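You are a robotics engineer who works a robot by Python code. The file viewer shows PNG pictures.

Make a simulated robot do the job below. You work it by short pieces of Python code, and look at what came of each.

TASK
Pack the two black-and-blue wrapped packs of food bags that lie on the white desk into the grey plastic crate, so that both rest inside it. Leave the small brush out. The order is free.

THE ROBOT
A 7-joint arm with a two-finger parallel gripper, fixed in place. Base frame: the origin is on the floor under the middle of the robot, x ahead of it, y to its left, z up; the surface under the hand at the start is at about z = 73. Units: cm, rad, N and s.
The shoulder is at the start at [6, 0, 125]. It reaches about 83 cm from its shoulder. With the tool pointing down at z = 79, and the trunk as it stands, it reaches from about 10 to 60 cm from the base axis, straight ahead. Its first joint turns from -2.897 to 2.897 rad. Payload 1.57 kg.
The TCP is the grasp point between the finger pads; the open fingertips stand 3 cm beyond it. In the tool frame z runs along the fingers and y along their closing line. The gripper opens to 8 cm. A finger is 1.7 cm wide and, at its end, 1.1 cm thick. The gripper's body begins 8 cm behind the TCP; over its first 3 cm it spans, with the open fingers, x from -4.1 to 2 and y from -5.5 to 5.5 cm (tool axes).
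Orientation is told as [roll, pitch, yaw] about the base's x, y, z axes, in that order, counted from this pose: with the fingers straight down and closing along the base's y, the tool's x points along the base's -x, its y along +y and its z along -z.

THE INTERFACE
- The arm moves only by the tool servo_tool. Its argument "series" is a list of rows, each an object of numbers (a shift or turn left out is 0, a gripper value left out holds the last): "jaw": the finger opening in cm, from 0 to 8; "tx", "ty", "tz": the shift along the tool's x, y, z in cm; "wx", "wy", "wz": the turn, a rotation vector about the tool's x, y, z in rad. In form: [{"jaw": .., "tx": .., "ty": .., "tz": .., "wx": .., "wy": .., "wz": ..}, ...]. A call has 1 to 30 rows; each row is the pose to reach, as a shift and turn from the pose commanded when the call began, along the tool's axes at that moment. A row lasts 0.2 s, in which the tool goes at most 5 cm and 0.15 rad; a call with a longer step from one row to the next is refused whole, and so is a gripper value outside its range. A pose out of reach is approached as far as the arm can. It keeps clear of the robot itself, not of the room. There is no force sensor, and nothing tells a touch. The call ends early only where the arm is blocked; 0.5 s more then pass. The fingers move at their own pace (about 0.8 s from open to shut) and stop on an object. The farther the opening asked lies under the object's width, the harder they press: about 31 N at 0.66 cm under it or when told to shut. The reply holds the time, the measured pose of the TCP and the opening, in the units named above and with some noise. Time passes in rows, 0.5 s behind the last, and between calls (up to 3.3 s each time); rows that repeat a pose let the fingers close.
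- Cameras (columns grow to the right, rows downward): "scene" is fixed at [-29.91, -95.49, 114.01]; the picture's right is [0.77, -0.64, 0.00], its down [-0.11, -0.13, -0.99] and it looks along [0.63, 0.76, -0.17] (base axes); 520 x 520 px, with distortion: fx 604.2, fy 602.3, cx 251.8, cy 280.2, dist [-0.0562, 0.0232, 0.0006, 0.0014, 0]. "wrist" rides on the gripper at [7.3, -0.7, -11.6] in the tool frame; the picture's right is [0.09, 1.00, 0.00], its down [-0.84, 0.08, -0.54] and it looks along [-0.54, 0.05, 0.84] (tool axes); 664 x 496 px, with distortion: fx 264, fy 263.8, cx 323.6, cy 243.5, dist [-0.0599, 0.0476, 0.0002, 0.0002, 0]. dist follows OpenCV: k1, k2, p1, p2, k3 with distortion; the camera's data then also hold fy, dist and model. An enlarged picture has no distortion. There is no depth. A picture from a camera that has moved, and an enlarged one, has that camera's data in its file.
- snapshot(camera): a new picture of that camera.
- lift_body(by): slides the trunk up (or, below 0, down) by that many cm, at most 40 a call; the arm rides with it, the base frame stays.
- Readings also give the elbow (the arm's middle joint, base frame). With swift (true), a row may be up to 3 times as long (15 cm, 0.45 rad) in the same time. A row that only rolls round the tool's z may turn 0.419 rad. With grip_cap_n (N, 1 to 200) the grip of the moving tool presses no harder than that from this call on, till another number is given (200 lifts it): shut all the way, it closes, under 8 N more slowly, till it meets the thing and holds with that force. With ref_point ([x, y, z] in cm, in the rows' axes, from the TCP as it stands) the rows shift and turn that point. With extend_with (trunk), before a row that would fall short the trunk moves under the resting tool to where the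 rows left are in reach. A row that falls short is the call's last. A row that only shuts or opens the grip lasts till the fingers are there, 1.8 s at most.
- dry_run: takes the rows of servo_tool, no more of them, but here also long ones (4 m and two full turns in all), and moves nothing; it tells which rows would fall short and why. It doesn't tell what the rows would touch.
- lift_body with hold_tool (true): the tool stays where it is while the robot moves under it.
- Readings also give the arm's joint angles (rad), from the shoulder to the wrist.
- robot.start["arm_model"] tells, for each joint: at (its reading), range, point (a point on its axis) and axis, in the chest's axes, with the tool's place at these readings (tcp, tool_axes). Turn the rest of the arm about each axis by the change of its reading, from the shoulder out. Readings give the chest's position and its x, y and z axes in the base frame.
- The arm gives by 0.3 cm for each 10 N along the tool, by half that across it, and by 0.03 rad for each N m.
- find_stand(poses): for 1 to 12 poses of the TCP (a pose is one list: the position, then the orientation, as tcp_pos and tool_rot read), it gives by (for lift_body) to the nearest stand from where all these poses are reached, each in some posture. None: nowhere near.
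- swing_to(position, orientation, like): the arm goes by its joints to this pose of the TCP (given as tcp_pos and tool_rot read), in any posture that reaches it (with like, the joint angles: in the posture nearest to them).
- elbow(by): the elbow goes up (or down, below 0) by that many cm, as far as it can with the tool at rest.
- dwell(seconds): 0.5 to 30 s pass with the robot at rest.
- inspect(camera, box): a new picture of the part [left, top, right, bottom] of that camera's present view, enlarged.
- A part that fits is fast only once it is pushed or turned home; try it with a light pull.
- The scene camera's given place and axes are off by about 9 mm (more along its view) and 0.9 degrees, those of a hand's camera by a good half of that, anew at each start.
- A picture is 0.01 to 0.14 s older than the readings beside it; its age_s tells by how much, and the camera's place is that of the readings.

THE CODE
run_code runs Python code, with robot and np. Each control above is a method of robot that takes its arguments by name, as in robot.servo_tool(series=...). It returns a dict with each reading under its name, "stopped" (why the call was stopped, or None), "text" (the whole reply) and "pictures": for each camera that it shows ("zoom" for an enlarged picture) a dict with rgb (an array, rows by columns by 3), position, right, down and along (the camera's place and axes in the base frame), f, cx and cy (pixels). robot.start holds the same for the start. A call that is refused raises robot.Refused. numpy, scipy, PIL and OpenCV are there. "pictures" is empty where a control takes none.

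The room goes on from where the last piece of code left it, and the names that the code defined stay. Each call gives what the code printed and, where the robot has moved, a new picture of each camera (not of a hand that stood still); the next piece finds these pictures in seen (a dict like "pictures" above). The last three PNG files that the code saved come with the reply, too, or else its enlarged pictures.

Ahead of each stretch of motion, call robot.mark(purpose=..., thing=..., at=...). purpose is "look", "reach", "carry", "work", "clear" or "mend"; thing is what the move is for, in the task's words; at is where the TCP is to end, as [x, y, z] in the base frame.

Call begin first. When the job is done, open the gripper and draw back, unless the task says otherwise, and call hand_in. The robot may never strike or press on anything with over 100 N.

Request:
begin()

```text
The code runs in /workdir/runs/start0.
t: 0.0
tcp_pos: [14.86, -47.31, 117.06]
tool_rot: [0.001, 0.0, -0.001]
finger_gap: 7.99
joint angles: [0.745, 1.593, 1.127, 1.372, -1.503, -2.011, -2.108]
elbow: [26.16, -22.38, 127.16]
trunk travel left (down, up): [-62.5, 36.5]
chest position: [0.05, -0.03, 124.91]
chest axes: [[1.0, 0.0, 0.0], [0.0, 1.0, 0.0], [0.0, 0.0, 1.0]]
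at 0 s; pictures: scene, wrist
```

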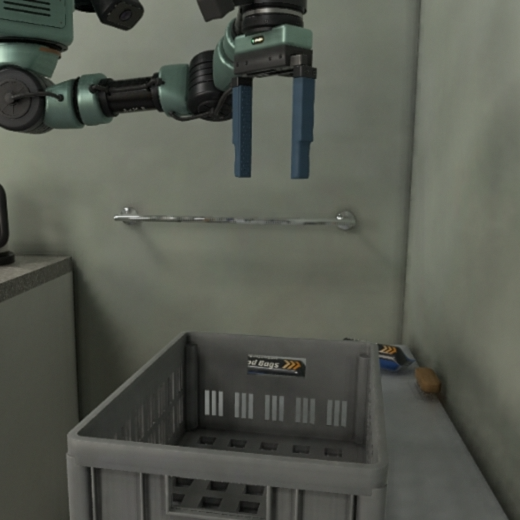

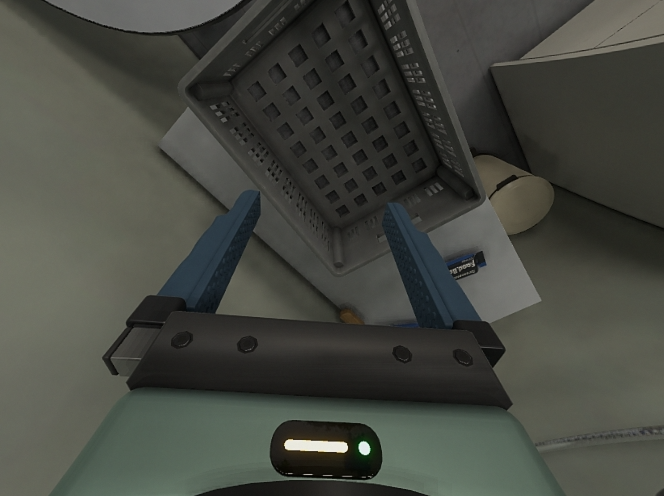

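```python
import json
s=robot.start
for k,v in s.items():
    if k!='pictures': print(k, v)
for c,p in s['pictures'].items():
    print(c,{k:(v if k!='rgb' else v.shape) for k,v in p.items()})
r1=robot.inspect(camera='scene',box=[320,310,470,430])
r2=robot.inspect(camera='wrist',box=[320,210,560,360])
r3=robot.inspect(camera='scene',box=[210,320,340,400])
```

```text
stopped None
text t: 0.0
tcp_pos: [14.86, -47.31, 117.06]
tool_rot: [0.001, 0.0, -0.001]
finger_gap: 7.99
joint angles: [0.745, 1.593, 1.127, 1.372, -1.503, -2.011, -2.108]
elbow: [26.16, -22.38, 127.16]
trunk travel left (down, up): [-62.5, 36.5]
chest position: [0.05, -0.03, 124.91]
chest axes: [[1.0, 0.0, 0.0], [0.0, 1.0, 0.0], [0.0, 0.0, 1.0]]
t 0.0
tcp_pos [14.86, -47.31, 117.06]
tool_rot [0.001, 0.0, -0.001]
finger_gap 7.99
joint angles [0.745, 1.593, 1.127, 1.372, -1.503, -2.011, -2.108]
elbow [26.16, -22.38, 127.16]
trunk travel left (down, up) [-62.5, 36.5]
chest position [0.05, -0.03, 124.91]
chest axes [[1.0, 0.0, 0.0], [0.0, 1.0, 0.0], [0.0, 0.0, 1.0]]
arm_model {'at': [0.74578, 1.59418, 1.12713, 1.37235, -1.50255, -2.0101, -2.10818], 'range': [[-2.86234, 2.86234], [-1.15192, 2.16421], [-2.56563, 2.56563], [0.03491, 2.56563], [-2.86234, 2.86234], [-2.00713, 2.00713], [-3.00197, 3.00197]], 'point': [[6.0, 0.0, 9.0], [6.0, 0.0, 0.0], [12.61, -6.11, 0.21], [26.15, -22.34, 2.0], [24.25, -31.42, 5.89], [14.8, -47.28, 14.57], [14.8, -47.28, 7.57]], 'axis': [[0.0, 0.0, -1.0], [-0.6786, -0.7345, 0.0], [0.7343, -0.6784, 0.0234], [-0.2758, -0.3296, -0.903], [-0.4634, -0.7775, 0.4253], [-0.859, 0.512, 0.0], [0.0, 0.0, -1.0]], 'slides': [False, False, False, False, False, False, False], 'tcp': [14.8, -47.28, -7.93], 'tool_axes': [[-1.0, 0.0001, 0.0], [0.0001, 1.0, 0.0], [0.0, 0.0, -1.0]]}
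scene {'position': array([-29.91, -95.49, 114.01]), 'right': array([ 0.7709, -0.637 ,  0.    ]), 'down': array([-0.1087, -0.1316, -0.9853]), 'along': array([ 0.6276,  0.7596, -0.1707]), 'f': 604.2, 'cx': 251.8, 'cy': 280.2, 'fy': 602.3, 'dist': array([-0.0562,  0.0232,  0.0006,  0.0014,  0.    ]), 'model': 'radial', 'age_s': 0.061, 'rgb': (520, 520, 3)}
wrist {'position': array([  7.44, -47.94, 128.65]), 'right': array([-9.390e-02,  9.956e-01, -1.000e-04]), 'down': array([0.8366, 0.079 , 0.542 ]), 'along': array([ 0.5396,  0.0509, -0.8404]), 'f': 264.0, 'cx': 323.6, 'cy': 243.5, 'fy': 263.8, 'dist': array([-0.0599,  0.0476,  0.0002,  0.0002,  0.    ]), 'model': 'radial', 'age_s': 0.047, 'rgb': (496, 664, 3)}
at 0 s; pictures: 002_zoom.png, 003_zoom.png, 004_zoom.png
```

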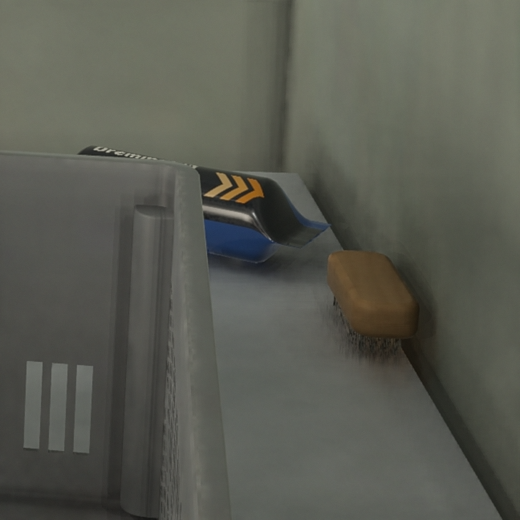

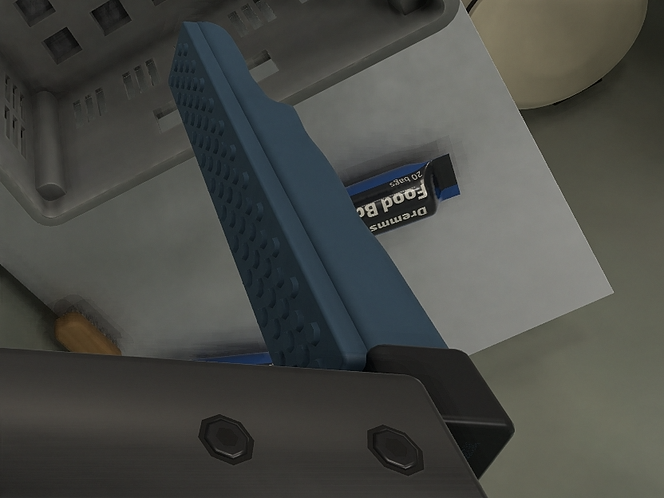

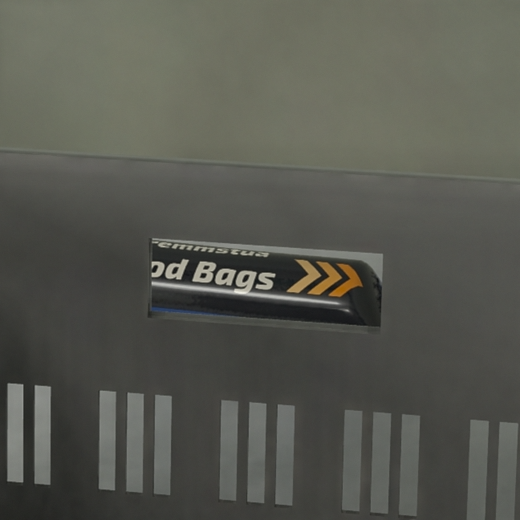

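```python
import cv2
from PIL import Image
def ray(p,u,v):
    K=np.array([[p['f'],0,p['cx']],[0,p.get('fy',p['f']),p['cy']],[0,0,1]])
    d=p.get('dist',None)
    if d is None: d=np.zeros(5)
    x,y=cv2.undistortPointsIter(np.array([[[u,v]]],float),K,np.array(d,float),None,None,(3,100,1e-9))[0,0]
    r=x*p['right']+y*p['down']+p['along']
    return np.array(p['position'],float),r/np.linalg.norm(r)
def onz(p,u,v,z):
    o,r=ray(p,u,v); return o+r*(z-o[2])/r[2]
def tri(*obs):
    A=np.zeros((3,3));b=np.zeros(3);R=[]
    for p,u,v in obs:
        o,r=ray(p,u,v);M=np.eye(3)-np.outer(r,r);A+=M;b+=M@o;R.append((o,M))
    X=np.linalg.solve(A,b)
    return X.round(2),[round(float(np.linalg.norm(M@(X-o))),2) for o,M in R]
def proj(p,X):
    X=np.atleast_2d(np.array(X,float))-p['position']
    c=np.stack([X@p['right'],X@p['down'],X@p['along']],1)
    K=np.array([[p['f'],0,p['cx']],[0,p.get('fy',p['f']),p['cy']],[0,0,1]])
    d=p.get('dist',None)
    if d is None: d=np.zeros(5)
    return cv2.projectPoints(c,np.zeros(3),np.zeros(3),K,np.array(d,float))[0][:,0]
S0=s['pictures']['scene'];W0=s['pictures']['wrist']
np.set_printoptions(precision=2,suppress=True)
print('crate corners')
print(tri((S0,187,332),(W0,486,198)))
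print(tri((S0,377,342),(W0,338,276)))
print(tri((S0,386,465),(W0,178,87)))
print('desk')
for u,v in [(541,299),(160,146),(470,325),(490,200)]:
    print(onz(W0,u,v,73))
print('brush',tri((S0,428,378),(W0,350,317)))
print('pack',onz(W0,484,258,75),onz(W0,450,268,76),onz(W0,405,323,76))
print(onz(S0,414,376,75),onz(S0,345,340,77))
Image.fromarray(W0['rgb']).resize((1328,992),Image.LANCZOS).save('w0.png')
Image.fromarray(S0['rgb']).resize((1040,1040),Image.LANCZOS).save('s0.png')
```

```text
crate corners
(array([ 20.47, -20.26,  90.21]), [0.89, 0.89])
(array([ 38.49, -41.98,  90.38]), [0.49, 0.49])
(array([  9.95, -66.09,  89.71]), [0.52, 0.52])
desk
[56.6  21.37 73.  ]
[ 22.55 -80.32  73.  ]
[69.66  4.94 73.  ]
[27.69 -7.56 73.  ]
brush (array([ 63.19, -34.78,  77.64]), [0.73, 0.73])
pack [42.42 -3.59 75.  ] [ 45.63 -11.9   76.  ] [ 67.05 -17.95  76.  ]
[ 67.36 -28.07  75.  ] [71.47 -6.19 77.  ]
at 0 s; pictures: w0.png, s0.png
```

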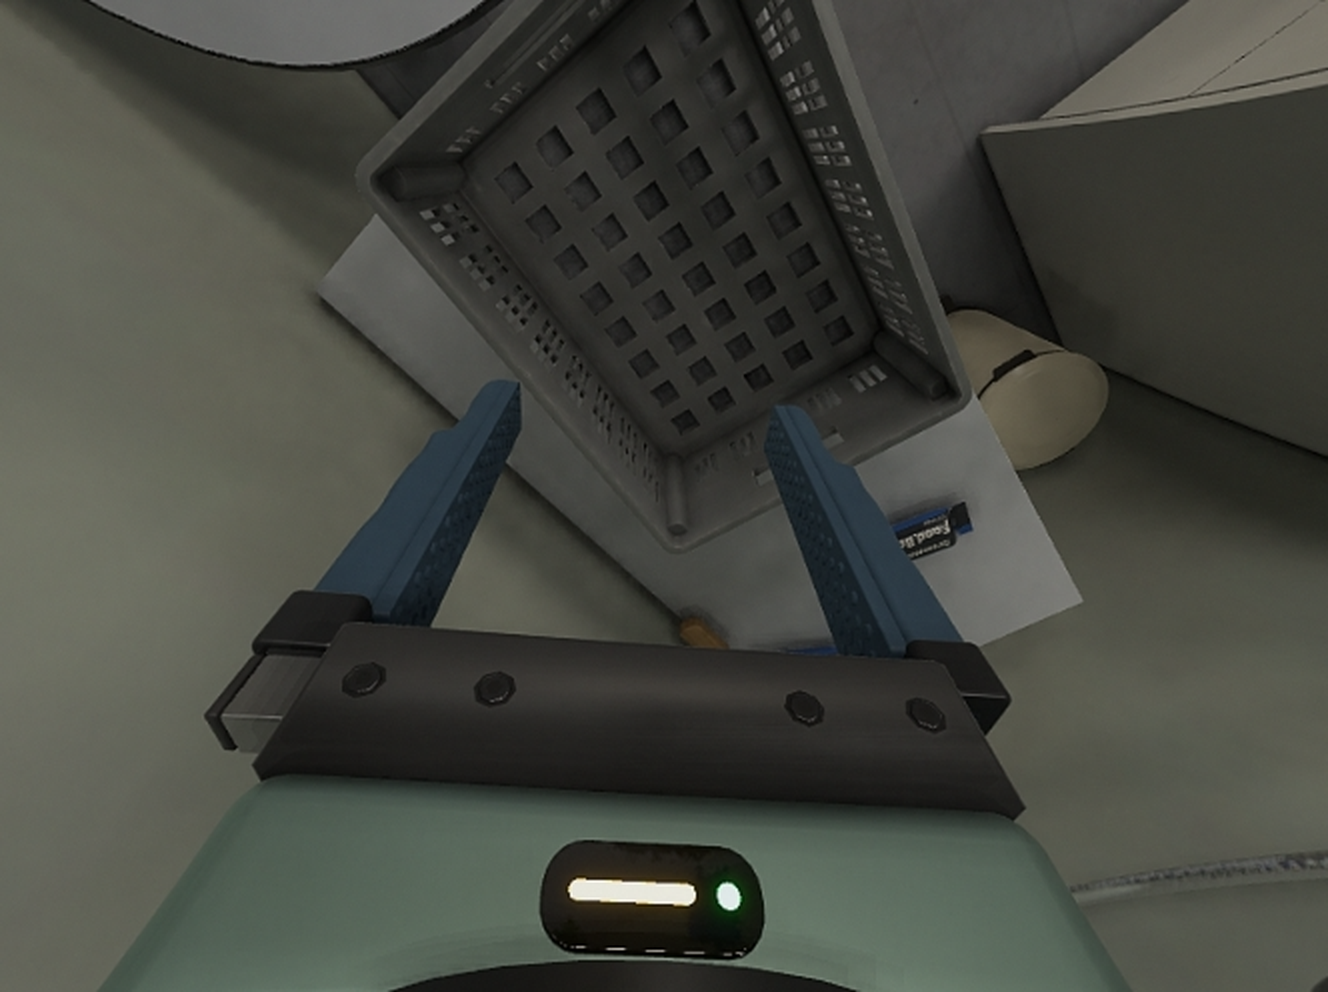

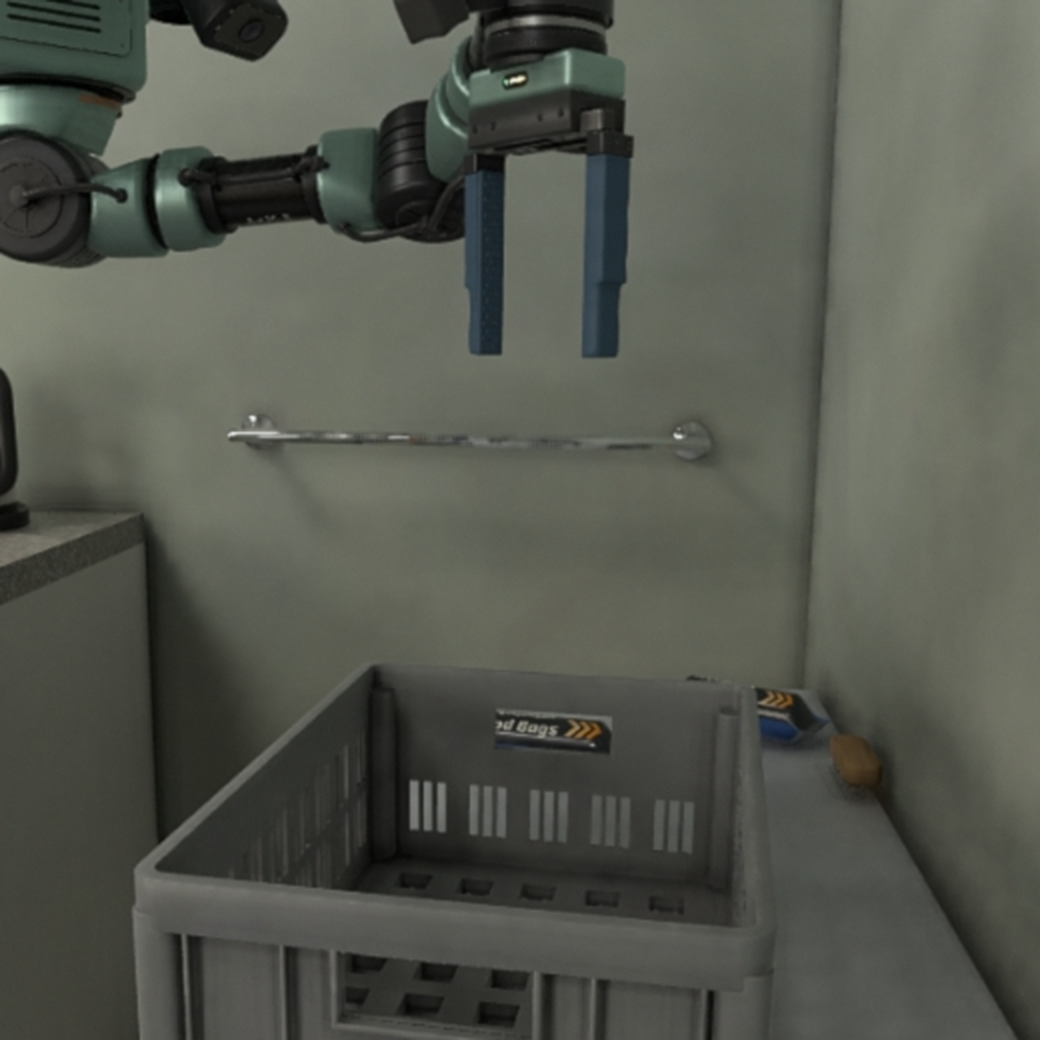

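```python
Z1=r1['pictures']['zoom'];Z2=r2['pictures']['zoom'];Z3=r3['pictures']['zoom']
print({k:v for k,v in Z2.items() if k!='rgb'})
# "d B" text of pack 1
print('B',tri((Z3,203,274),(Z2,374,210)))
print('d',tri((Z3,176,272),(Z2,388,205)))
for z in (73,75,77):
    print(z,'p1',onz(Z2,455,175,z),onz(Z2,350,210,z),onz(Z3,378,290,z),'p2',onz(Z1,328,226,z),onz(Z1,275,245,z),onz(Z1,85,150,z),onz(Z2,195,360,z),onz(Z2,268,354,z))
print(robot.find_stand(poses=[[47,-14,76,0,0,-1.0],[15,-43,80,0,0,-1.0]]))
print(robot.find_stand(poses=[[70,-18,76,0,0,-1.0]]))
print(robot.find_stand(poses=[[70,-18,76,0,-0.4,-1.0]]))
```

```text
{'position': array([  7.44, -47.94, 128.65]), 'right': array([-0.09,  1.  , -0.  ]), 'down': array([0.84, 0.08, 0.54]), 'along': array([ 0.54,  0.05, -0.84]), 'f': 718.7, 'cx': 9.8, 'cy': 134.0, 'age_s': 0.047}
B (array([ 43.53, -11.22,  78.49]), [1.22, 1.22])
d (array([ 42.84, -10.12,  78.46]), [1.29, 1.29])
73 p1 [43.82 -1.74 73.  ] [ 48.91 -10.24  73.  ] [58.86 -6.   73.  ] p2 [ 81.55 -18.34  73.  ] [ 75.59 -18.59  73.  ] [83.37  4.4  73.  ] [ 72.1  -20.34  73.  ] [ 70.3  -12.24  73.  ]
75 p1 [42.51 -3.4  75.  ] [ 47.42 -11.6   75.  ] [ 54.53 -10.36  75.  ] p2 [ 76.12 -22.1   75.  ] [ 70.44 -22.34  75.  ] [77.85 -0.47 75.  ] [ 69.78 -21.33  75.  ] [ 68.04 -13.52  75.  ]
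77 p1 [41.2  -5.06 77.  ] [ 45.93 -12.95  77.  ] [ 50.2  -14.73  77.  ] p2 [ 70.68 -25.87  77.  ] [ 65.3  -26.09  77.  ] [72.32 -5.34 77.  ] [ 67.45 -22.32  77.  ] [ 65.78 -14.8   77.  ]
{'stopped': None, 'text': 'by: -10.0', 'by': -10.0, 'pictures': {}}
{'stopped': None, 'text': 'by: None', 'by': None, 'pictures': {}}
{'stopped': None, 'text': 'by: None', 'by': None, 'pictures': {}}
at 0 s; pictures: scene, wrist
```

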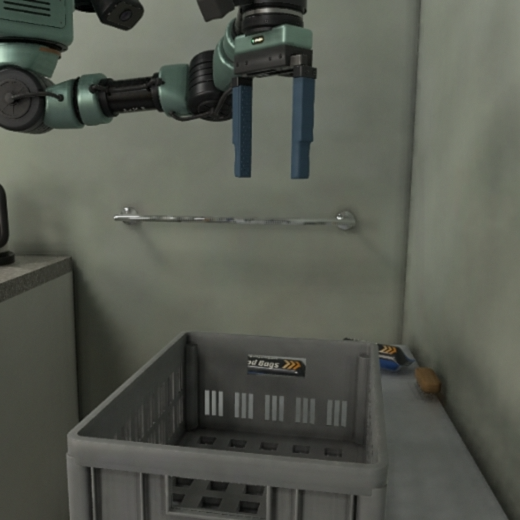

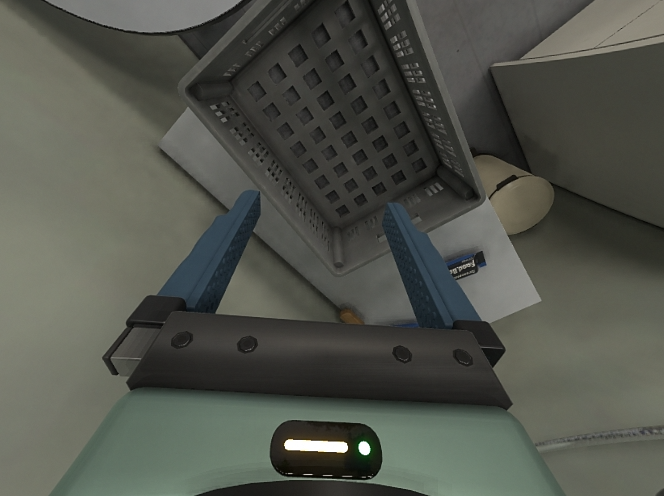

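```python
from scipy.spatial.transform import Rotation as Rot, Slerp
from scipy.interpolate import CubicSpline, PchipInterpolator
R0=np.diag([-1.,1,-1])
def Rof(rpy): return Rot.from_euler('xyz',rpy).as_matrix()@R0
def rpyof(R): return Rot.from_matrix(R@R0.T).as_euler('xyz')
cmd={'p':np.array(s['tcp_pos'],float),'R':Rof([0,0,0])}
def rows_from(Ps,Rs,jaws=None):
    out=[]
    for i,(p,R) in enumerate(zip(Ps,Rs)):
        t=cmd['R'].T@(p-cmd['p']);w=Rot.from_matrix(cmd['R'].T@R).as_rotvec()
        d=dict(tx=float(t[0]),ty=float(t[1]),tz=float(t[2]),wx=float(w[0]),wy=float(w[1]),wz=float(w[2]))
        if jaws is not None and jaws[i] is not None: d['jaw']=float(jaws[i])
        out.append(d)
    return out
def ease(n,a=0.25):
    t=np.linspace(0,1,1001);v=np.minimum(1,np.minimum(t,1-t)/a);v=np.sin(v*np.pi/2)**1.5
    c=np.cumsum(v);c=(c-c[0])/(c[-1]-c[0]);return np.interp(np.arange(1,n+1)/n,t,c)
def path(wps,vmax=4.0,wmax=0.12,n=None):
    """wps: list of (pos,R); smooth curve from the commanded pose"""
    P=np.array([cmd['p']]+[np.array(w[0],float) for w in wps]);Rl=[cmd['R']]+[w[1] for w in wps]
    rv=np.array([Rot.from_matrix(R@cmd['R'].T).as_rotvec() for R in Rl])
    d=np.maximum(np.linalg.norm(np.diff(P,axis=0),axis=1)/vmax,np.linalg.norm(np.diff(rv,axis=0),axis=1)/wmax)
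    u=np.r_[0,np.cumsum(d)]
    f=PchipInterpolator(u,np.c_[P,rv])
    uu=np.linspace(0,u[-1],500);Q=f(uu)
    L=np.r_[0,np.cumsum(np.maximum(np.linalg.norm(np.diff(Q[:,:3],axis=0),axis=1)/vmax,np.linalg.norm(np.diff(Q[:,3:],axis=0),axis=1)/wmax))]
    if n is None: n=max(3,int(np.ceil(L[-1]*1.29)))
    q=f(np.interp(ease(n)*L[-1],L,uu))
    return list(q[:,:3]),[Rot.from_rotvec(r).as_matrix()@cmd['R'] for r in q[:,3:]]
def show(r):
    print({k:r.get(k) for k in ('stopped','t','tcp_pos','tool_rot','finger_gap','joint angles','elbow','chest position')})
def go(Ps,Rs,jaws=None,**kw):
    r=robot.servo_tool(series=rows_from(Ps,Rs,jaws),**kw)
    cmd['p']=np.array(Ps[-1]);cmd['R']=Rs[-1];show(r);return r
def dry(Ps,Rs):
    print(robot.dry_run(series=rows_from(Ps,Rs))['text'])
def vcam(p,R):
    c=dict(W0);Rs_=Rof(s['tool_rot']);
    for k in('right','down','along'): c[k]=R@Rs_.T@W0[k]
    c['position']=np.array(p)+R@Rs_.T@(W0['position']-np.array(s['tcp_pos']));return c
for z in (114,94):
    c=vcam([45,-12.5,z],Rof([0,0,-0.96]))
    print(z,proj(c,[[41,-5,76],[51,-19,76],[66,-27,76],[70,-7,76],[63,-35,76]]))
Ps,Rs=path([([45,-12.5,114],Rof([0,0,-0.96]))])
print(len(Ps));dry(Ps,Rs)
for rpy in ([0.2,0,-1.36],[0.3,0,-1.36],[0.2,-0.3,-1.36],[0.1,-0.5,-1.36]):
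    print(rpy,robot.find_stand(poses=[[68,-17,76]+rpy])['text'])
```

```text
114 [[334.91  70.  ]
 [325.29 174.88]
 [352.86 243.98]
 [436.46 191.09]
 [319.63 258.92]]
94 [[342.45  65.66]
 [325.96 225.1 ]
 [364.19 311.5 ]
 [489.01 246.06]
 [318.04 328.5 ]]
15
every row is in reach
[0.2, 0, -1.36] by: None
[0.3, 0, -1.36] by: None
[0.2, -0.3, -1.36] by: None
[0.1, -0.5, -1.36] by: None
at 0 s; pictures: scene, wrist
```

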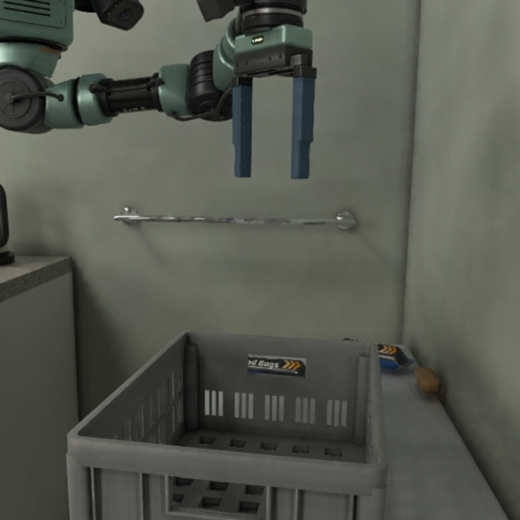

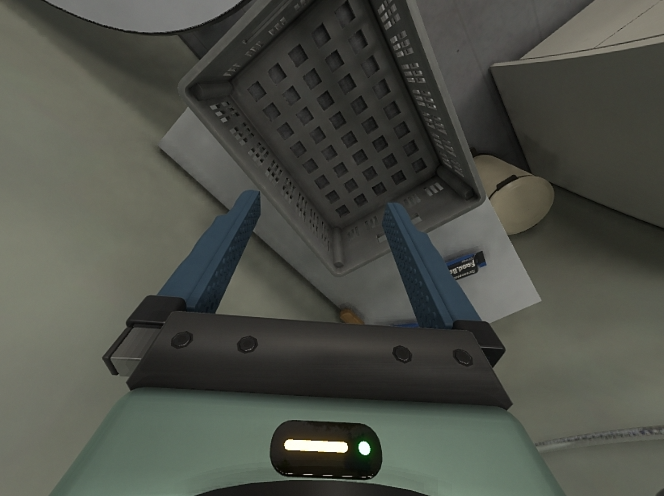

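```python
robot.mark(purpose='reach',thing='first pack of food bags',at=[45,-12.5,114])
r=go(Ps,Rs)
W1=r['pictures']['wrist'] if r['pictures'] else None
print(r['pictures'].keys())
```

```text
{'stopped': None, 't': 3.5, 'tcp_pos': [44.91, -12.51, 113.81], 'tool_rot': [-0.002, 0.001, -0.958], 'finger_gap': 7.99, 'joint angles': [-0.595, 1.737, 1.347, 1.773, -1.787, -1.752, -0.262], 'elbow': [32.06, 13.94, 130.15], 'chest position': [0.02, 0.07, 124.68]}
dict_keys([])
at 4 s; pictures: scene, wrist
```

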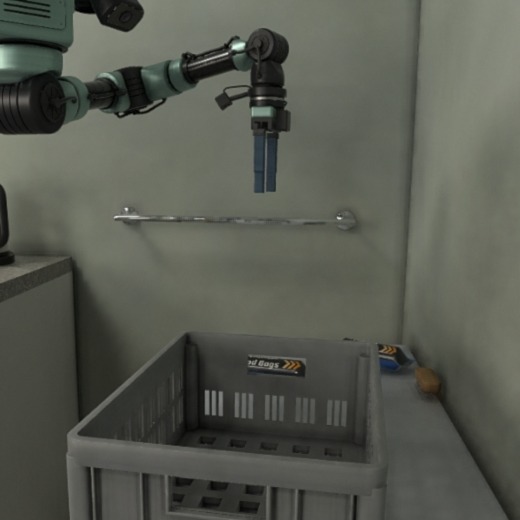

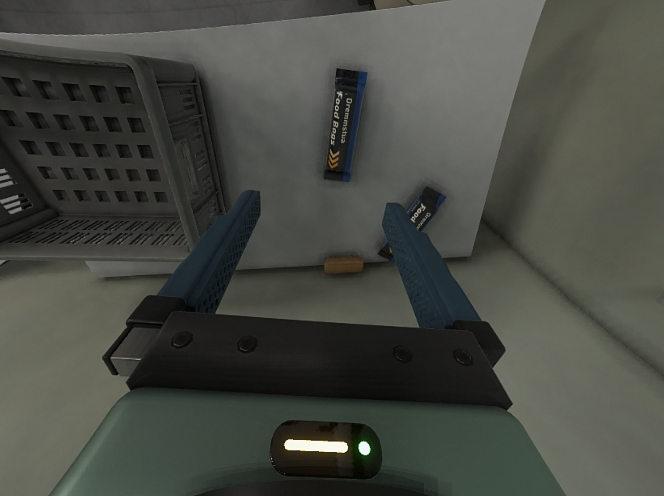

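```python
W1=seen['wrist'];S1=seen['scene']
Z4=robot.inspect(camera='wrist',box=[265,55,425,195])['pictures']['zoom']
Z5=robot.inspect(camera='wrist',box=[310,170,490,295])['pictures']['zoom']
Z6=robot.inspect(camera='scene',box=[335,320,435,400])['pictures']['zoom']
```

```text
at 4 s; pictures: 017_zoom.png, 018_zoom.png, 019_zoom.png
```

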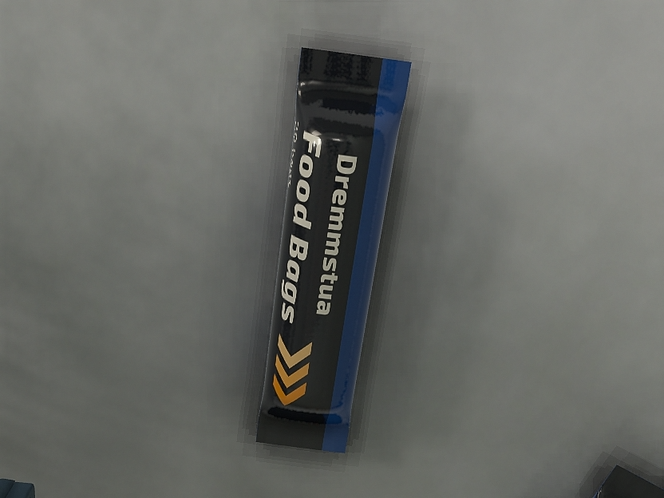

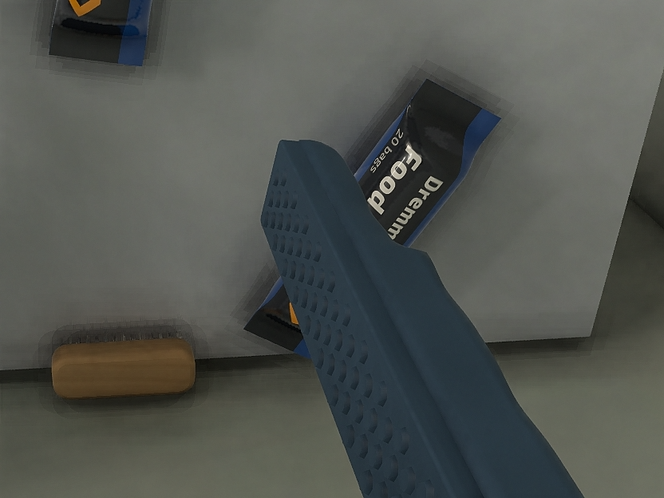

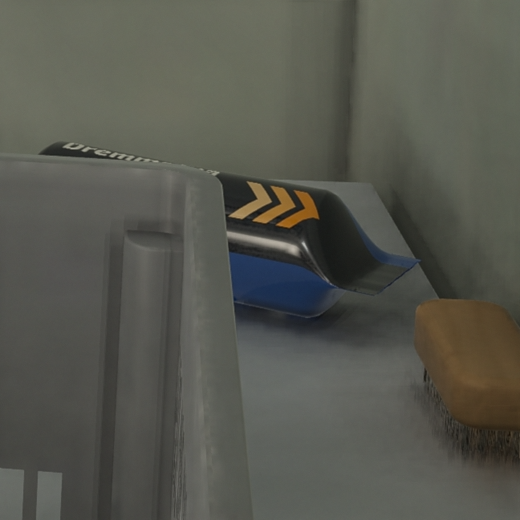

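```python
print('desk corner',tri((W0,541,299),(W1,546,-1)), tri((W0,160,146),(W1,96,277)), tri((W1,471,257),(Z6,370,183)))
print('p1 corners',tri((Z4,302,47),(Z2,449,153)),tri((Z4,411,62),(Z2,460,194)))
print('p1 B',tri((Z4,297,268),(Z2,374,210),(Z3,203,274)), tri((Z4,297,268),(Z2,374,210)),tri((Z4,297,268),(Z3,203,274)))
print('p1 D',tri((Z4,346,162),(Z2,423,211)))
print('p1 chevron tip',tri((Z4,287,404),(Z3,362,279)))
for z in(75,76,77):
    c=np.array([onz(Z4,u,v,z) for u,v in[(302,47),(411,62),(346,453),(256,442)]])
    ax=(c[2]+c[3]-c[0]-c[1])/2
    print(z,c[:,:2].tolist().__repr__()[:0],c.mean(0),np.linalg.norm(ax),np.arctan2(ax[1],ax[0]),np.linalg.norm(c[0]-c[1]),np.linalg.norm(c[2]-c[3]))
print('p2 corner',tri((Z5,244,329),(Z6,375,294)))
print('p2 D',tri((Z5,433,184),(Z6,76,146)))
for z in(75,76,77):
    c=np.array([onz(Z5,u,v,z) for u,v in[(427,79),(502,118),(244,329)]])
    ax=c[2]-c[0];cen=(c[1]+c[2])/2
    print(z,c.round(1).tolist(),cen,np.linalg.norm(ax),np.arctan2(ax[1],ax[0]),np.linalg.norm(c[0]-c[1]))
print('wall edge',onz(W1,471,257,73),onz(W1,96,277,73),onz(W1,300,266,73))
print('brush',onz(Z5,55,370,77),onz(Z5,195,365,77))
```

```text
desk corner (array([58.61, 22.22, 71.75]), [1.15, 1.15]) (array([ 22.83, -80.89,  72.08]), [0.03, 0.03]) (array([ 89.61, -11.15,  74.25]), [1.2, 1.2])
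p1 corners (array([40.75, -4.54, 74.3 ]), [0.17, 0.17]) (array([45.01, -1.71, 74.57]), [0.15, 0.15])
p1 B (array([ 45.12, -10.69,  77.87]), [1.67, 0.59, 2.07]) (array([ 46.14, -11.22,  77.22]), [0.64, 0.64]) (array([ 45.05, -10.38,  78.12]), [1.85, 1.85])
p1 D (array([45.22, -6.65, 77.42]), [0.14, 0.14])
p1 chevron tip (array([ 49.52, -15.92,  78.34]), [1.19, 1.19])
75  [ 48.22 -11.    75.  ] 18.701160581439375 -0.9757031525953425 5.067546687167136 5.175821604069223
76  [ 48.07 -10.92  76.  ] 18.331060431400996 -0.9757031525953425 4.967258804975028 5.073390937058151
77  [ 47.91 -10.84  77.  ] 17.96096028136262 -0.9757031525953422 4.86697092278292 4.970960270047085
p2 corner (array([ 71.04, -24.74,  75.91]), [0.99, 0.99])
p2 D (array([ 69.6 , -10.45,  79.17]), [1.09, 1.09])
75 [[68.0, -7.7, 75.0], [73.0, -6.4, 75.0], [72.6, -25.8, 75.0]] [ 72.81 -16.13  75.  ] 18.668767349627103 -1.3200133207649636 5.215072069963964
76 [[67.4, -7.7, 76.0], [72.4, -6.4, 76.0], [72.0, -25.5, 76.0]] [ 72.16 -15.95  76.  ] 18.29930826889037 -1.3200133207649638 5.111864627455261
77 [[66.9, -7.7, 77.0], [71.7, -6.4, 77.0], [71.3, -25.1, 77.0]] [ 71.51 -15.76  77.  ] 17.929849188153636 -1.3200133207649634 5.008657184946586
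wall edge [ 92.29 -11.97  73.  ] [ 23.15 -79.65  73.  ] [ 61.82 -41.61  73.  ]
brush [ 64.51 -35.09  77.  ] [ 71.   -29.02  77.  ]
at 4 s; pictures: none, as the robot has not moved
```

```python
am=s['arm_model']
def fk(q):
    R=np.eye(3);t=np.zeros(3);pts=[]
    for i in range(7):
        a=np.array(am['axis'][i]);a=a/np.linalg.norm(a);p=np.array(am['point'][i])
        pts.append(R@p+t)
        Ri=Rot.from_rotvec(a*(q[i]-am['at'][i])).as_matrix()
        t=R@(p-Ri@p)+t;R=R@Ri
    return R@np.array(am['tcp'])+t,R@np.array(am['tool_axes']).T,np.array(pts)
print(fk(r['joint angles'])[0]+r['chest position'])
for e in (0.035,0.1,0.2,0.3,0.4,0.5,0.6):
    q=list(am['at']);q[3]=e;pts=fk(q)[2];print(e,np.linalg.norm(pts[5]-pts[1]))
def grasp_R(yaw,pitch,roll):
    # pitch: fingers lean along heading 'yaw' about the (level) closing line; roll: then lean about the heading
    return Rot.from_euler('z',yaw).as_matrix()@Rot.from_euler('x',roll).as_matrix()@Rot.from_euler('y',-pitch).as_matrix()@R0
for yaw,pitch,roll in [(-1.32,0.7,0.2),(-1.32,0.7,0.3),(-1.32,0.6,0.35),(-1.15,0.7,0.15),(-1.15,0.7,0.2),(-1.1,0.8,0.1),(-1.0,0.8,0.0),(-1.0,0.8,0.1),(-0.9,0.8,0.0),(-1.32,0,0.55),(-1.32,0,0.65)]:
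    R=grasp_R(yaw,pitch,roll);p=np.array([72.0,-14.5,75.8]);w=p-22.5*R[:,2]
    print(yaw,pitch,roll,w,round(np.hypot(w[0]-6,w[1]),1),robot.find_stand(poses=[list(map(float,p))+list(map(float,rpyof(R)))])['text'])
```

```text
[ 44.96 -12.44 113.86]
0.035 60.09022185298963
0.1 60.22103696970149
0.2 60.29806844122627
0.3 60.22438614509169
0.4 60.000174248668124
0.5 59.625993164938535
0.6 59.10277815175827
-1.32 0.7 0.2 [65.09 -1.31 92.67] 59.1 by: None
-1.32 0.7 0.3 [63.48 -1.72 92.24] 57.5 by: None
-1.32 0.6 0.35 [62.68 -3.77 93.24] 56.8 by: -30.0
-1.15 0.7 0.15 [63.73 -2.32 92.82] 57.8 by: None
-1.15 0.7 0.2 [62.96 -2.67 92.67] 57.0 by: -30.0
-1.1 0.8 0.1 [63.28 -0.83 91.4 ] 57.3 by: None
-1.0 0.8 0.0 [63.28 -0.92 91.48] 57.3 by: None
-1.0 0.8 0.1 [61.96 -1.76 91.4 ] 56.0 by: -30.0
-0.9 0.8 0.0 [61.97 -1.86 91.48] 56.0 by: -30.0
-1.32 0 0.55 [ 60.61 -17.42  94.98] 57.3 by: None
-1.32 0 0.65 [ 58.81 -17.88  93.71] 55.8 by: -30.0
at 4 s; pictures: scene, wrist
```

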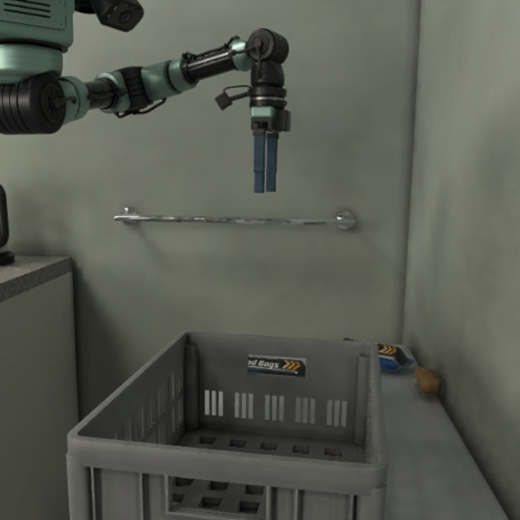

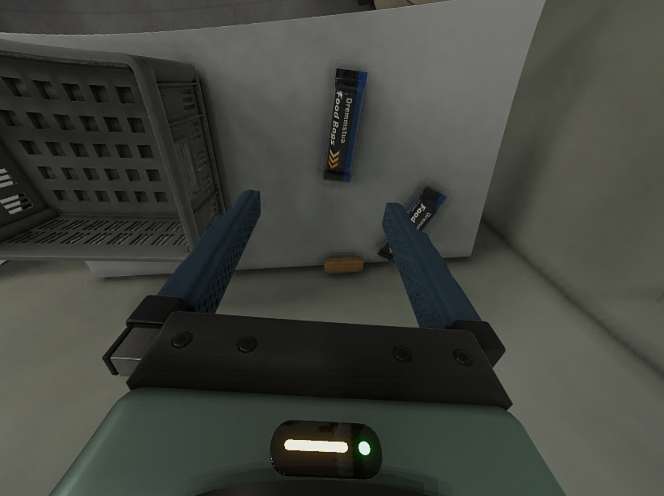

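```python
robot.mark(purpose='reach',thing='first pack of food bags',at=[45,-12.5,93])
r=robot.lift_body(by=-21);show(r)
W2=robot.snapshot(camera='wrist')['pictures']['wrist']
Z7=robot.inspect(camera='wrist',box=[230,50,470,250])['pictures']['zoom']
Z8=robot.inspect(camera='wrist',box=[330,195,530,345])['pictures']['zoom']
```

```text
{'stopped': None, 't': 7.0, 'tcp_pos': [44.91, -12.49, 92.91], 'tool_rot': [-0.002, 0.001, -0.958], 'finger_gap': 7.99, 'joint angles': [-0.595, 1.73, 1.354, 1.78, -1.777, -1.747, -0.265], 'elbow': [32.2, 14.02, 109.77], 'chest position': [0.03, 0.08, 104.34]}
at 7 s; pictures: scene, wrist, 034_zoom.png, 035_zoom.png
```

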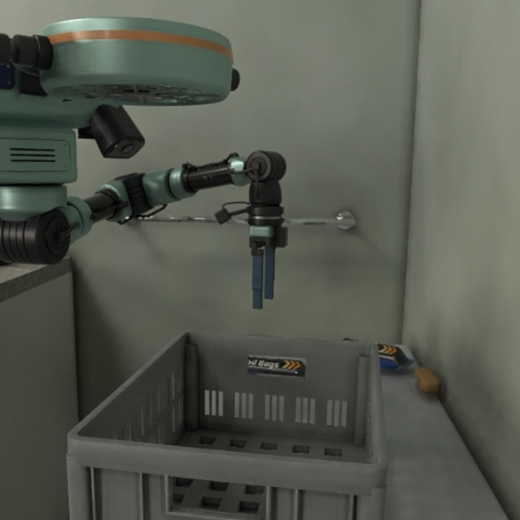

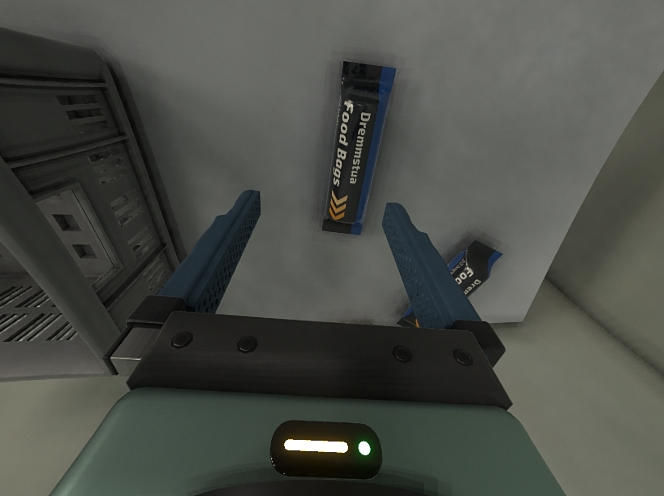

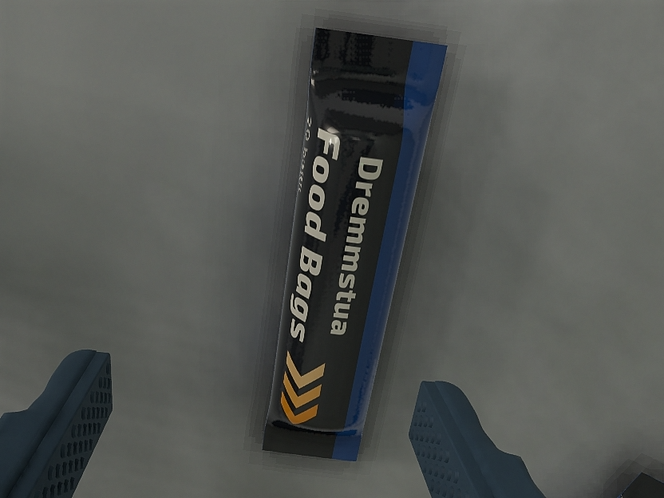

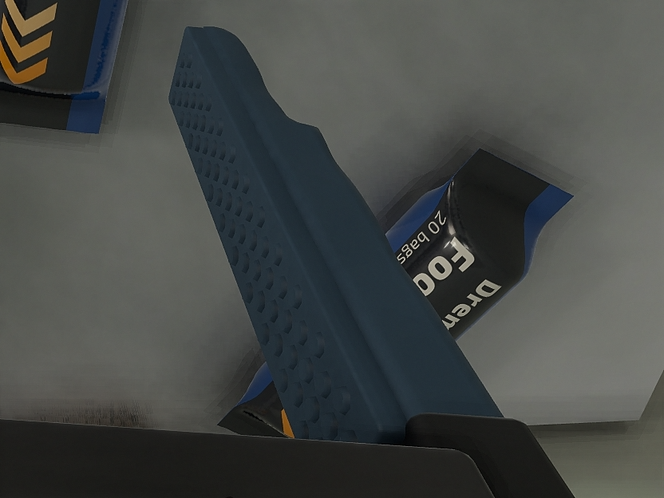

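```python
c4=[(302,47),(411,62),(346,453),(256,442)];c7=[(316,28),(448,45),(357,461),(263,450)]
C=[]
for a,b in zip(c4,c7):
    X,e=tri((Z4,*a),(Z7,*b));print(X,e);C.append(X)
print('D',tri((Z4,346,162),(Z7,370,166)),tri((Z2,423,211),(Z7,370,166)))
print('c0,c1 w/ start',tri((Z7,316,28),(Z2,449,153)),tri((Z7,448,45),(Z2,460,194)))
for z in (74.5,75,75.5):
    c=np.array([onz(Z7,u,v,z) for u,v in c7]);ax=(c[2]+c[3]-c[0]-c[1])/2
    print(z,c.mean(0),np.linalg.norm(ax),np.arctan2(ax[1],ax[0]),np.linalg.norm(c[0]-c[1]))
print('p2',tri((Z5,427,79),(Z8,480,149)),tri((Z5,502,118),(Z8,574,195)),tri((Z5,244,329),(Z8,218,425)),tri((Z5,433,184),(Z8,487,289)))
print('desk corner',tri((Z5,591,337),(Z8,640,419)))
Rm=Rof(r['tool_rot']);pm=np.array(r['tcp_pos'])
print(proj(Z7,[pm+Rm@np.array(v) for v in [(0.85,-4,3),(-0.85,-4,3),(0.85,4,3),(-0.85,4,3)]]))
print('crate rim',tri((W2,112,373),(W1,190,255)), tri((W0,338,276),(W1,190,255)),tri((W0,486,198),(W1,137,53)))
print('crate foot',onz(W2,106,60,73),onz(W1,194,65,73))
```

```text
[40.94 -4.39 68.53] [0.03, 0.03]
[45.27 -1.66 73.11] [0.0, 0.0]
[ 55.84 -17.56  74.17] [0.08, 0.08]
[ 51.44 -20.41  74.19] [0.05, 0.05]
D (array([45.47, -6.78, 76.17]), [0.05, 0.05]) (array([45.1 , -6.77, 77.59]), [0.13, 0.13])
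c0,c1 w/ start (array([40.65, -4.69, 74.48]), [0.19, 0.19]) (array([44.89, -1.84, 74.73]), [0.15, 0.15])
74.5 [ 48.19 -11.13  74.5 ] 18.78880733687324 -0.9755748359995001 5.153513796333951
75 [ 48.06 -11.06  75.  ] 18.47670090270591 -0.9755748359994998 5.0679072548666095
75.5 [ 47.92 -10.99  75.5 ] 18.164594468538578 -0.9755748359994999 4.9823007133992725
p2 (array([68.49, -7.82, 74.05]), [0.06, 0.06]) (array([73.59, -6.48, 74.11]), [0.06, 0.06]) (array([ 73.04, -26.16,  74.26]), [0.06, 0.06]) (array([ 71.98, -11.37,  77.16]), [0.07, 0.07])
desk corner (array([ 93.24, -12.02,  71.82]), [0.02, 0.02])
[[105.71 363.34]
 [108.45 425.31]
 [429.95 391.58]
 [415.05 450.52]]
crate rim (array([ 39.85, -41.43,  89.04]), [0.45, 0.45]) (array([ 39.67, -41.87,  89.03]), [0.4, 0.4]) (array([ 22.01, -19.28,  87.95]), [0.06, 0.06])
crate foot [ 23.04 -20.03  73.  ] [ 22.45 -19.7   73.  ]
at 7 s; pictures: none, as the robot has not moved
```

```python
from scipy.optimize import least_squares
def corr(p,x):
    B=np.array([p['right'],p['down'],p['along']]).T
    B2=B@Rot.from_rotvec(x[3:6]).as_matrix()
    c=dict(p);c['right'],c['down'],c['along']=B2.T;c['position']=np.array(p['position'])+B@x[:3];return c
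tracks={'c0':[(Z2,449,153),(Z4,302,47),(Z7,316,28)],'c1':[(Z2,460,194),(Z4,411,62),(Z7,448,45)],
'c2':[(Z4,346,453),(Z7,357,461)],'c3':[(Z4,256,442),(Z7,263,450)],'D':[(Z2,423,211),(Z4,346,162),(Z7,370,166)],
'q0':[(Z5,427,79),(Z8,480,149)],'q1':[(Z5,502,118),(Z8,574,195)],'q3':[(Z5,244,329),(Z8,218,425)],'qD':[(Z5,433,184),(Z8,487,289)],
'dk1':[(Z5,591,337),(Z8,640,419)],'dk2':[(W0,160,146),(W1,96,277)]}
tips=[((0.85,-3.87,3),(110,352)),((-0.85,-3.87,3),(112,412)),((0.85,3.87,3),(421,381)),((-0.85,3.87,3),(409,436))]
names=list(tracks)
def res(x):
    out=[x[:3]/0.3,x[3:6]/0.006]
    for i,n in enumerate(names):
        for p,u,v in tracks[n]:
            out.append((proj(corr(p,x),x[6+3*i:9+3*i])[0]-[u,v])/p['f']/0.003)
    for t,uv in tips: out.append((proj(corr(Z7,x),pm+Rm@np.array(t))[0]-uv)/Z7['f']/0.008)
    X=x[6:].reshape(-1,3)
    zz=X[[0,1,2,3,5,6,7],2];out.append((zz-zz.mean())/0.15)
    return np.concatenate(out)
x0=np.r_[np.zeros(6),np.concatenate([tri(*tracks[n])[0] for n in names])]
sol=least_squares(res,x0,loss='soft_l1');xc=sol.x[:6]
print(xc[:3],np.degrees(xc[3:]),sol.cost)
PT=dict(zip(names,sol.x[6:].reshape(-1,3)))
for n in names: print(n,PT[n])
P1=np.mean([PT[k] for k in('c0','c1','c2','c3')],0);a=PT['c2']+PT['c3']-PT['c0']-PT['c1'];print(P1,np.arctan2(a[1],a[0]))
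P2=(PT['q1']+PT['q3'])/2;a=PT['q3']-PT['q0'];print(P2,np.arctan2(a[1],a[0]))
W0c=corr(W0,xc);W1c=corr(W1,xc);W2c=corr(W2,xc)
print(tri((W0c,338,276),(W1c,190,255)),tri((W0c,486,198),(W1c,137,53)))
for z in (88.5,89.5): print([onz(W0c,u,v,z).round(1).tolist() for u,v in [(338,276),(486,198),(178,87)]])
print('floor',[onz(W0c,u,v,73).round(1).tolist() for u,v in [(341,211),(418,165),(257,91),(345,13)]])
```

```text
[ 0.17  0.29 -0.08] [-0.05 -0.44 -0.05] 2.164568883473195
c0 [40.92 -4.98 74.56]
c1 [45.19 -2.09 74.6 ]
c2 [ 55.79 -17.81  74.56]
c3 [ 51.43 -20.64  74.56]
D [45.37 -7.04 77.63]
q0 [68.24 -8.16 74.56]
q1 [73.32 -6.85 74.56]
q3 [ 72.92 -26.45  74.56]
qD [ 71.9  -11.69  77.43]
dk1 [ 93.06 -12.43  71.99]
dk2 [ 22.76 -80.71  73.16]
[ 48.33 -11.38  74.57] -0.9788296271020125
[ 73.12 -16.65  74.56] -1.3201090305648597
(array([ 39.67, -42.07,  89.51]), [0.44, 0.44]) (array([ 22.16, -19.53,  88.3 ]), [0.07, 0.07])
[[41.0, -42.1, 88.5], [22.1, -19.7, 88.5], [10.6, -67.3, 88.5]]
[[40.2, -42.3, 89.5], [21.8, -20.4, 89.5], [10.5, -66.9, 89.5]]
floor [[34.2, -41.6, 73.0], [21.9, -26.7, 73.0], [11.1, -60.3, 73.0], [-1.3, -45.5, 73.0]]
at 7 s; pictures: none, as the robot has not moved
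```

```python
cmd['p']=np.array([45,-12.5,93.0])
Rg=Rof([0,0,-0.978]);G1=np.array([48.35,-11.3,76.1])
Ps,Rs=path([(G1+[-0.15,-0.05,7],Rg),(G1,Rg)],vmax=3.2)
print(np.array(Ps))
robot.mark(purpose='reach',thing='first pack of food bags',at=G1.tolist())
r=go(Ps+[Ps[-1]],Rs+[Rs[-1]],[8]*len(Ps)+[0],grip_cap_n=18)
```

```text
[[ 45.33 -12.38  92.36]
 [ 46.36 -12.01  90.2 ]
 [ 47.36 -11.65  87.59]
 [ 48.02 -11.41  84.86]
 [ 48.24 -11.34  82.05]
 [ 48.32 -11.31  79.23]
 [ 48.35 -11.3   76.81]
 [ 48.35 -11.3   76.1 ]]
{'stopped': None, 't': 10.4, 'tcp_pos': [48.21, -11.29, 76.19], 'tool_rot': [-0.004, 0.001, -0.983], 'finger_gap': 4.97, 'joint angles': [-0.593, 1.468, 1.653, 1.698, -1.463, -1.504, -0.131], 'elbow': [32.72, 13.85, 100.95], 'chest position': [0.03, 0.08, 104.39]}
at 10 s; pictures: scene, wrist
```

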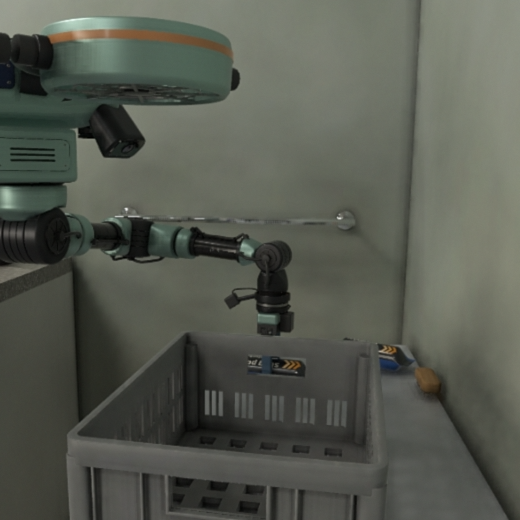

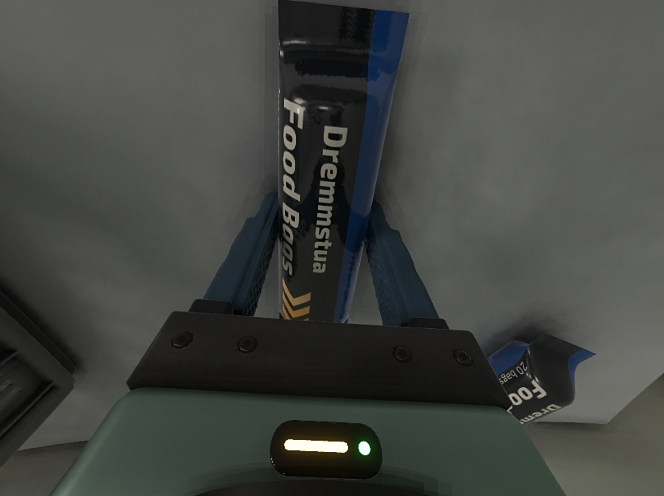

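```python
def ortho(p,z,cen,ang,half=(24,18),sc=16):
    e1=np.array([np.cos(ang),np.sin(ang),0]);e2=np.array([-np.sin(ang),np.cos(ang),0])
    a,b=np.meshgrid(np.arange(-half[0]*sc,half[0]*sc)/sc,-np.arange(-half[1]*sc,half[1]*sc)/sc)
    X=np.array([cen[0],cen[1],z])+a.reshape(-1,1)*e1+b.reshape(-1,1)*e2
    uv=proj(p,X).astype(np.float32).reshape(a.shape+(2,))
    im=cv2.remap(p['rgb'],uv[...,0],uv[...,1],cv2.INTER_CUBIC)
    return np.clip(im.astype(float)*1.8,0,255).astype(np.uint8)
cen=(16.3,-43.4);ang=np.radians(39.8)
A=ortho(W0c,73,cen,ang);B=ortho(W1c,73,cen,ang)
Image.fromarray(np.vstack([A,B])).save('o.png')
for z in np.arange(71,76.1,0.5):
    a=ortho(W0c,z,cen,ang,half=(12,10),sc=8).mean(2)[:, 60:];b=ortho(W1c,z,cen,ang,half=(12,10),sc=8).mean(2)[:,60:]
    a=a-cv2.GaussianBlur(a,(0,0),10);b=b-cv2.GaussianBlur(b,(0,0),10)
    print(z,round(np.corrcoef(a.ravel(),b.ravel())[0,1],2))
```

```text
71.0 -0.08
71.5 -0.08
72.0 0.11
72.5 0.28
73.0 0.48
73.5 0.58
74.0 0.3
74.5 0.13
75.0 -0.06
75.5 -0.15
76.0 -0.23
at 10 s; pictures: o.png
```

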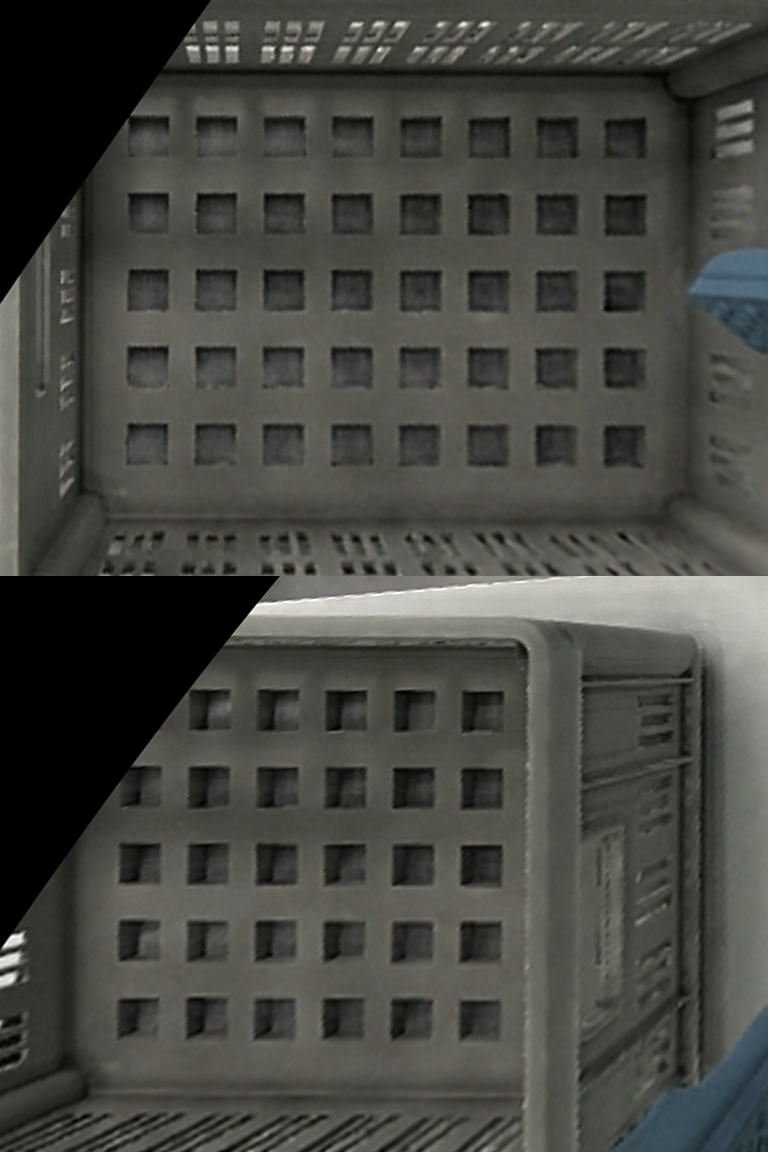

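```python
e1=np.array([np.cos(ang),np.sin(ang),0]);e2=np.array([-np.sin(ang),np.cos(ang),0]);CC=np.array([16.3,-43.5,0])
yc=ang-np.pi
D1=CC-5.3*e2+[0,0,77.2]
Y=lambda y:Rof([0,0,y])
wps=[(G1+[-0.2,-0.2,6],Y(-0.978)),([45,-16,93],Y(-1.2)),([35,-30,98],Y(-1.8)),(D1+[2.5,2.6,17.5],Y(yc+0.08)),(D1+[0,0,9],Y(yc)),(D1,Y(yc))]
Ps,Rs=path(wps,vmax=4.0,wmax=0.13)
# slow the last centimetres a little
print(len(Ps));print(np.c_[np.array(Ps),[rpyof(R)[2] for R in Rs]])
d=robot.dry_run(series=rows_from(Ps,Rs));print(d['text'])
if 'every row is in reach' in d['text']:
    robot.mark(purpose='carry',thing='first pack of food bags',at=D1.tolist())
    r=go(Ps,Rs)
```

```text
25
[[ 48.35 -11.3   76.3   -0.98]
 [ 48.34 -11.31  77.19  -0.98]
 [ 48.3  -11.35  78.95  -0.98]
 [ 48.18 -11.47  81.57  -0.98]
 [ 47.82 -11.94  84.85  -1.  ]
 [ 47.01 -13.1   88.34  -1.05]
 [ 45.82 -14.82  91.6   -1.14]
 [ 44.09 -17.3   94.    -1.26]
 [ 42.12 -20.15  95.58  -1.39]
 [ 40.08 -23.08  96.74  -1.51]
 [ 37.94 -26.07  97.55  -1.64]
 [ 35.66 -29.14  97.97  -1.77]
 [ 33.26 -32.19  97.93  -1.89]
 [ 30.79 -35.17  97.65  -2.  ]
 [ 28.29 -38.11  97.17  -2.12]
 [ 25.78 -40.99  96.48  -2.23]
 [ 23.29 -43.78  95.43  -2.33]
 [ 21.23 -45.99  93.16  -2.4 ]
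 [ 20.12 -47.14  89.63  -2.43]
 [ 19.69 -47.57  85.93  -2.45]
 [ 19.69 -47.57  82.6   -2.45]
 [ 19.69 -47.57  79.99  -2.45]
 [ 19.69 -47.57  78.25  -2.45]
 [ 19.69 -47.57  77.39  -2.45]
 [ 19.69 -47.57  77.2   -2.45]]
every row is in reach
{'stopped': None, 't': 15.7, 'tcp_pos': [19.62, -47.64, 77.28], 'tool_rot': [0.002, -0.001, -2.449], 'finger_gap': 0.0, 'joint angles': [0.592, 1.534, 1.656, 1.407, -1.546, -1.48, 0.447], 'elbow': [28.96, -19.31, 102.5], 'chest position': [0.05, 0.06, 103.9]}
at 16 s; pictures: scene, wrist
```

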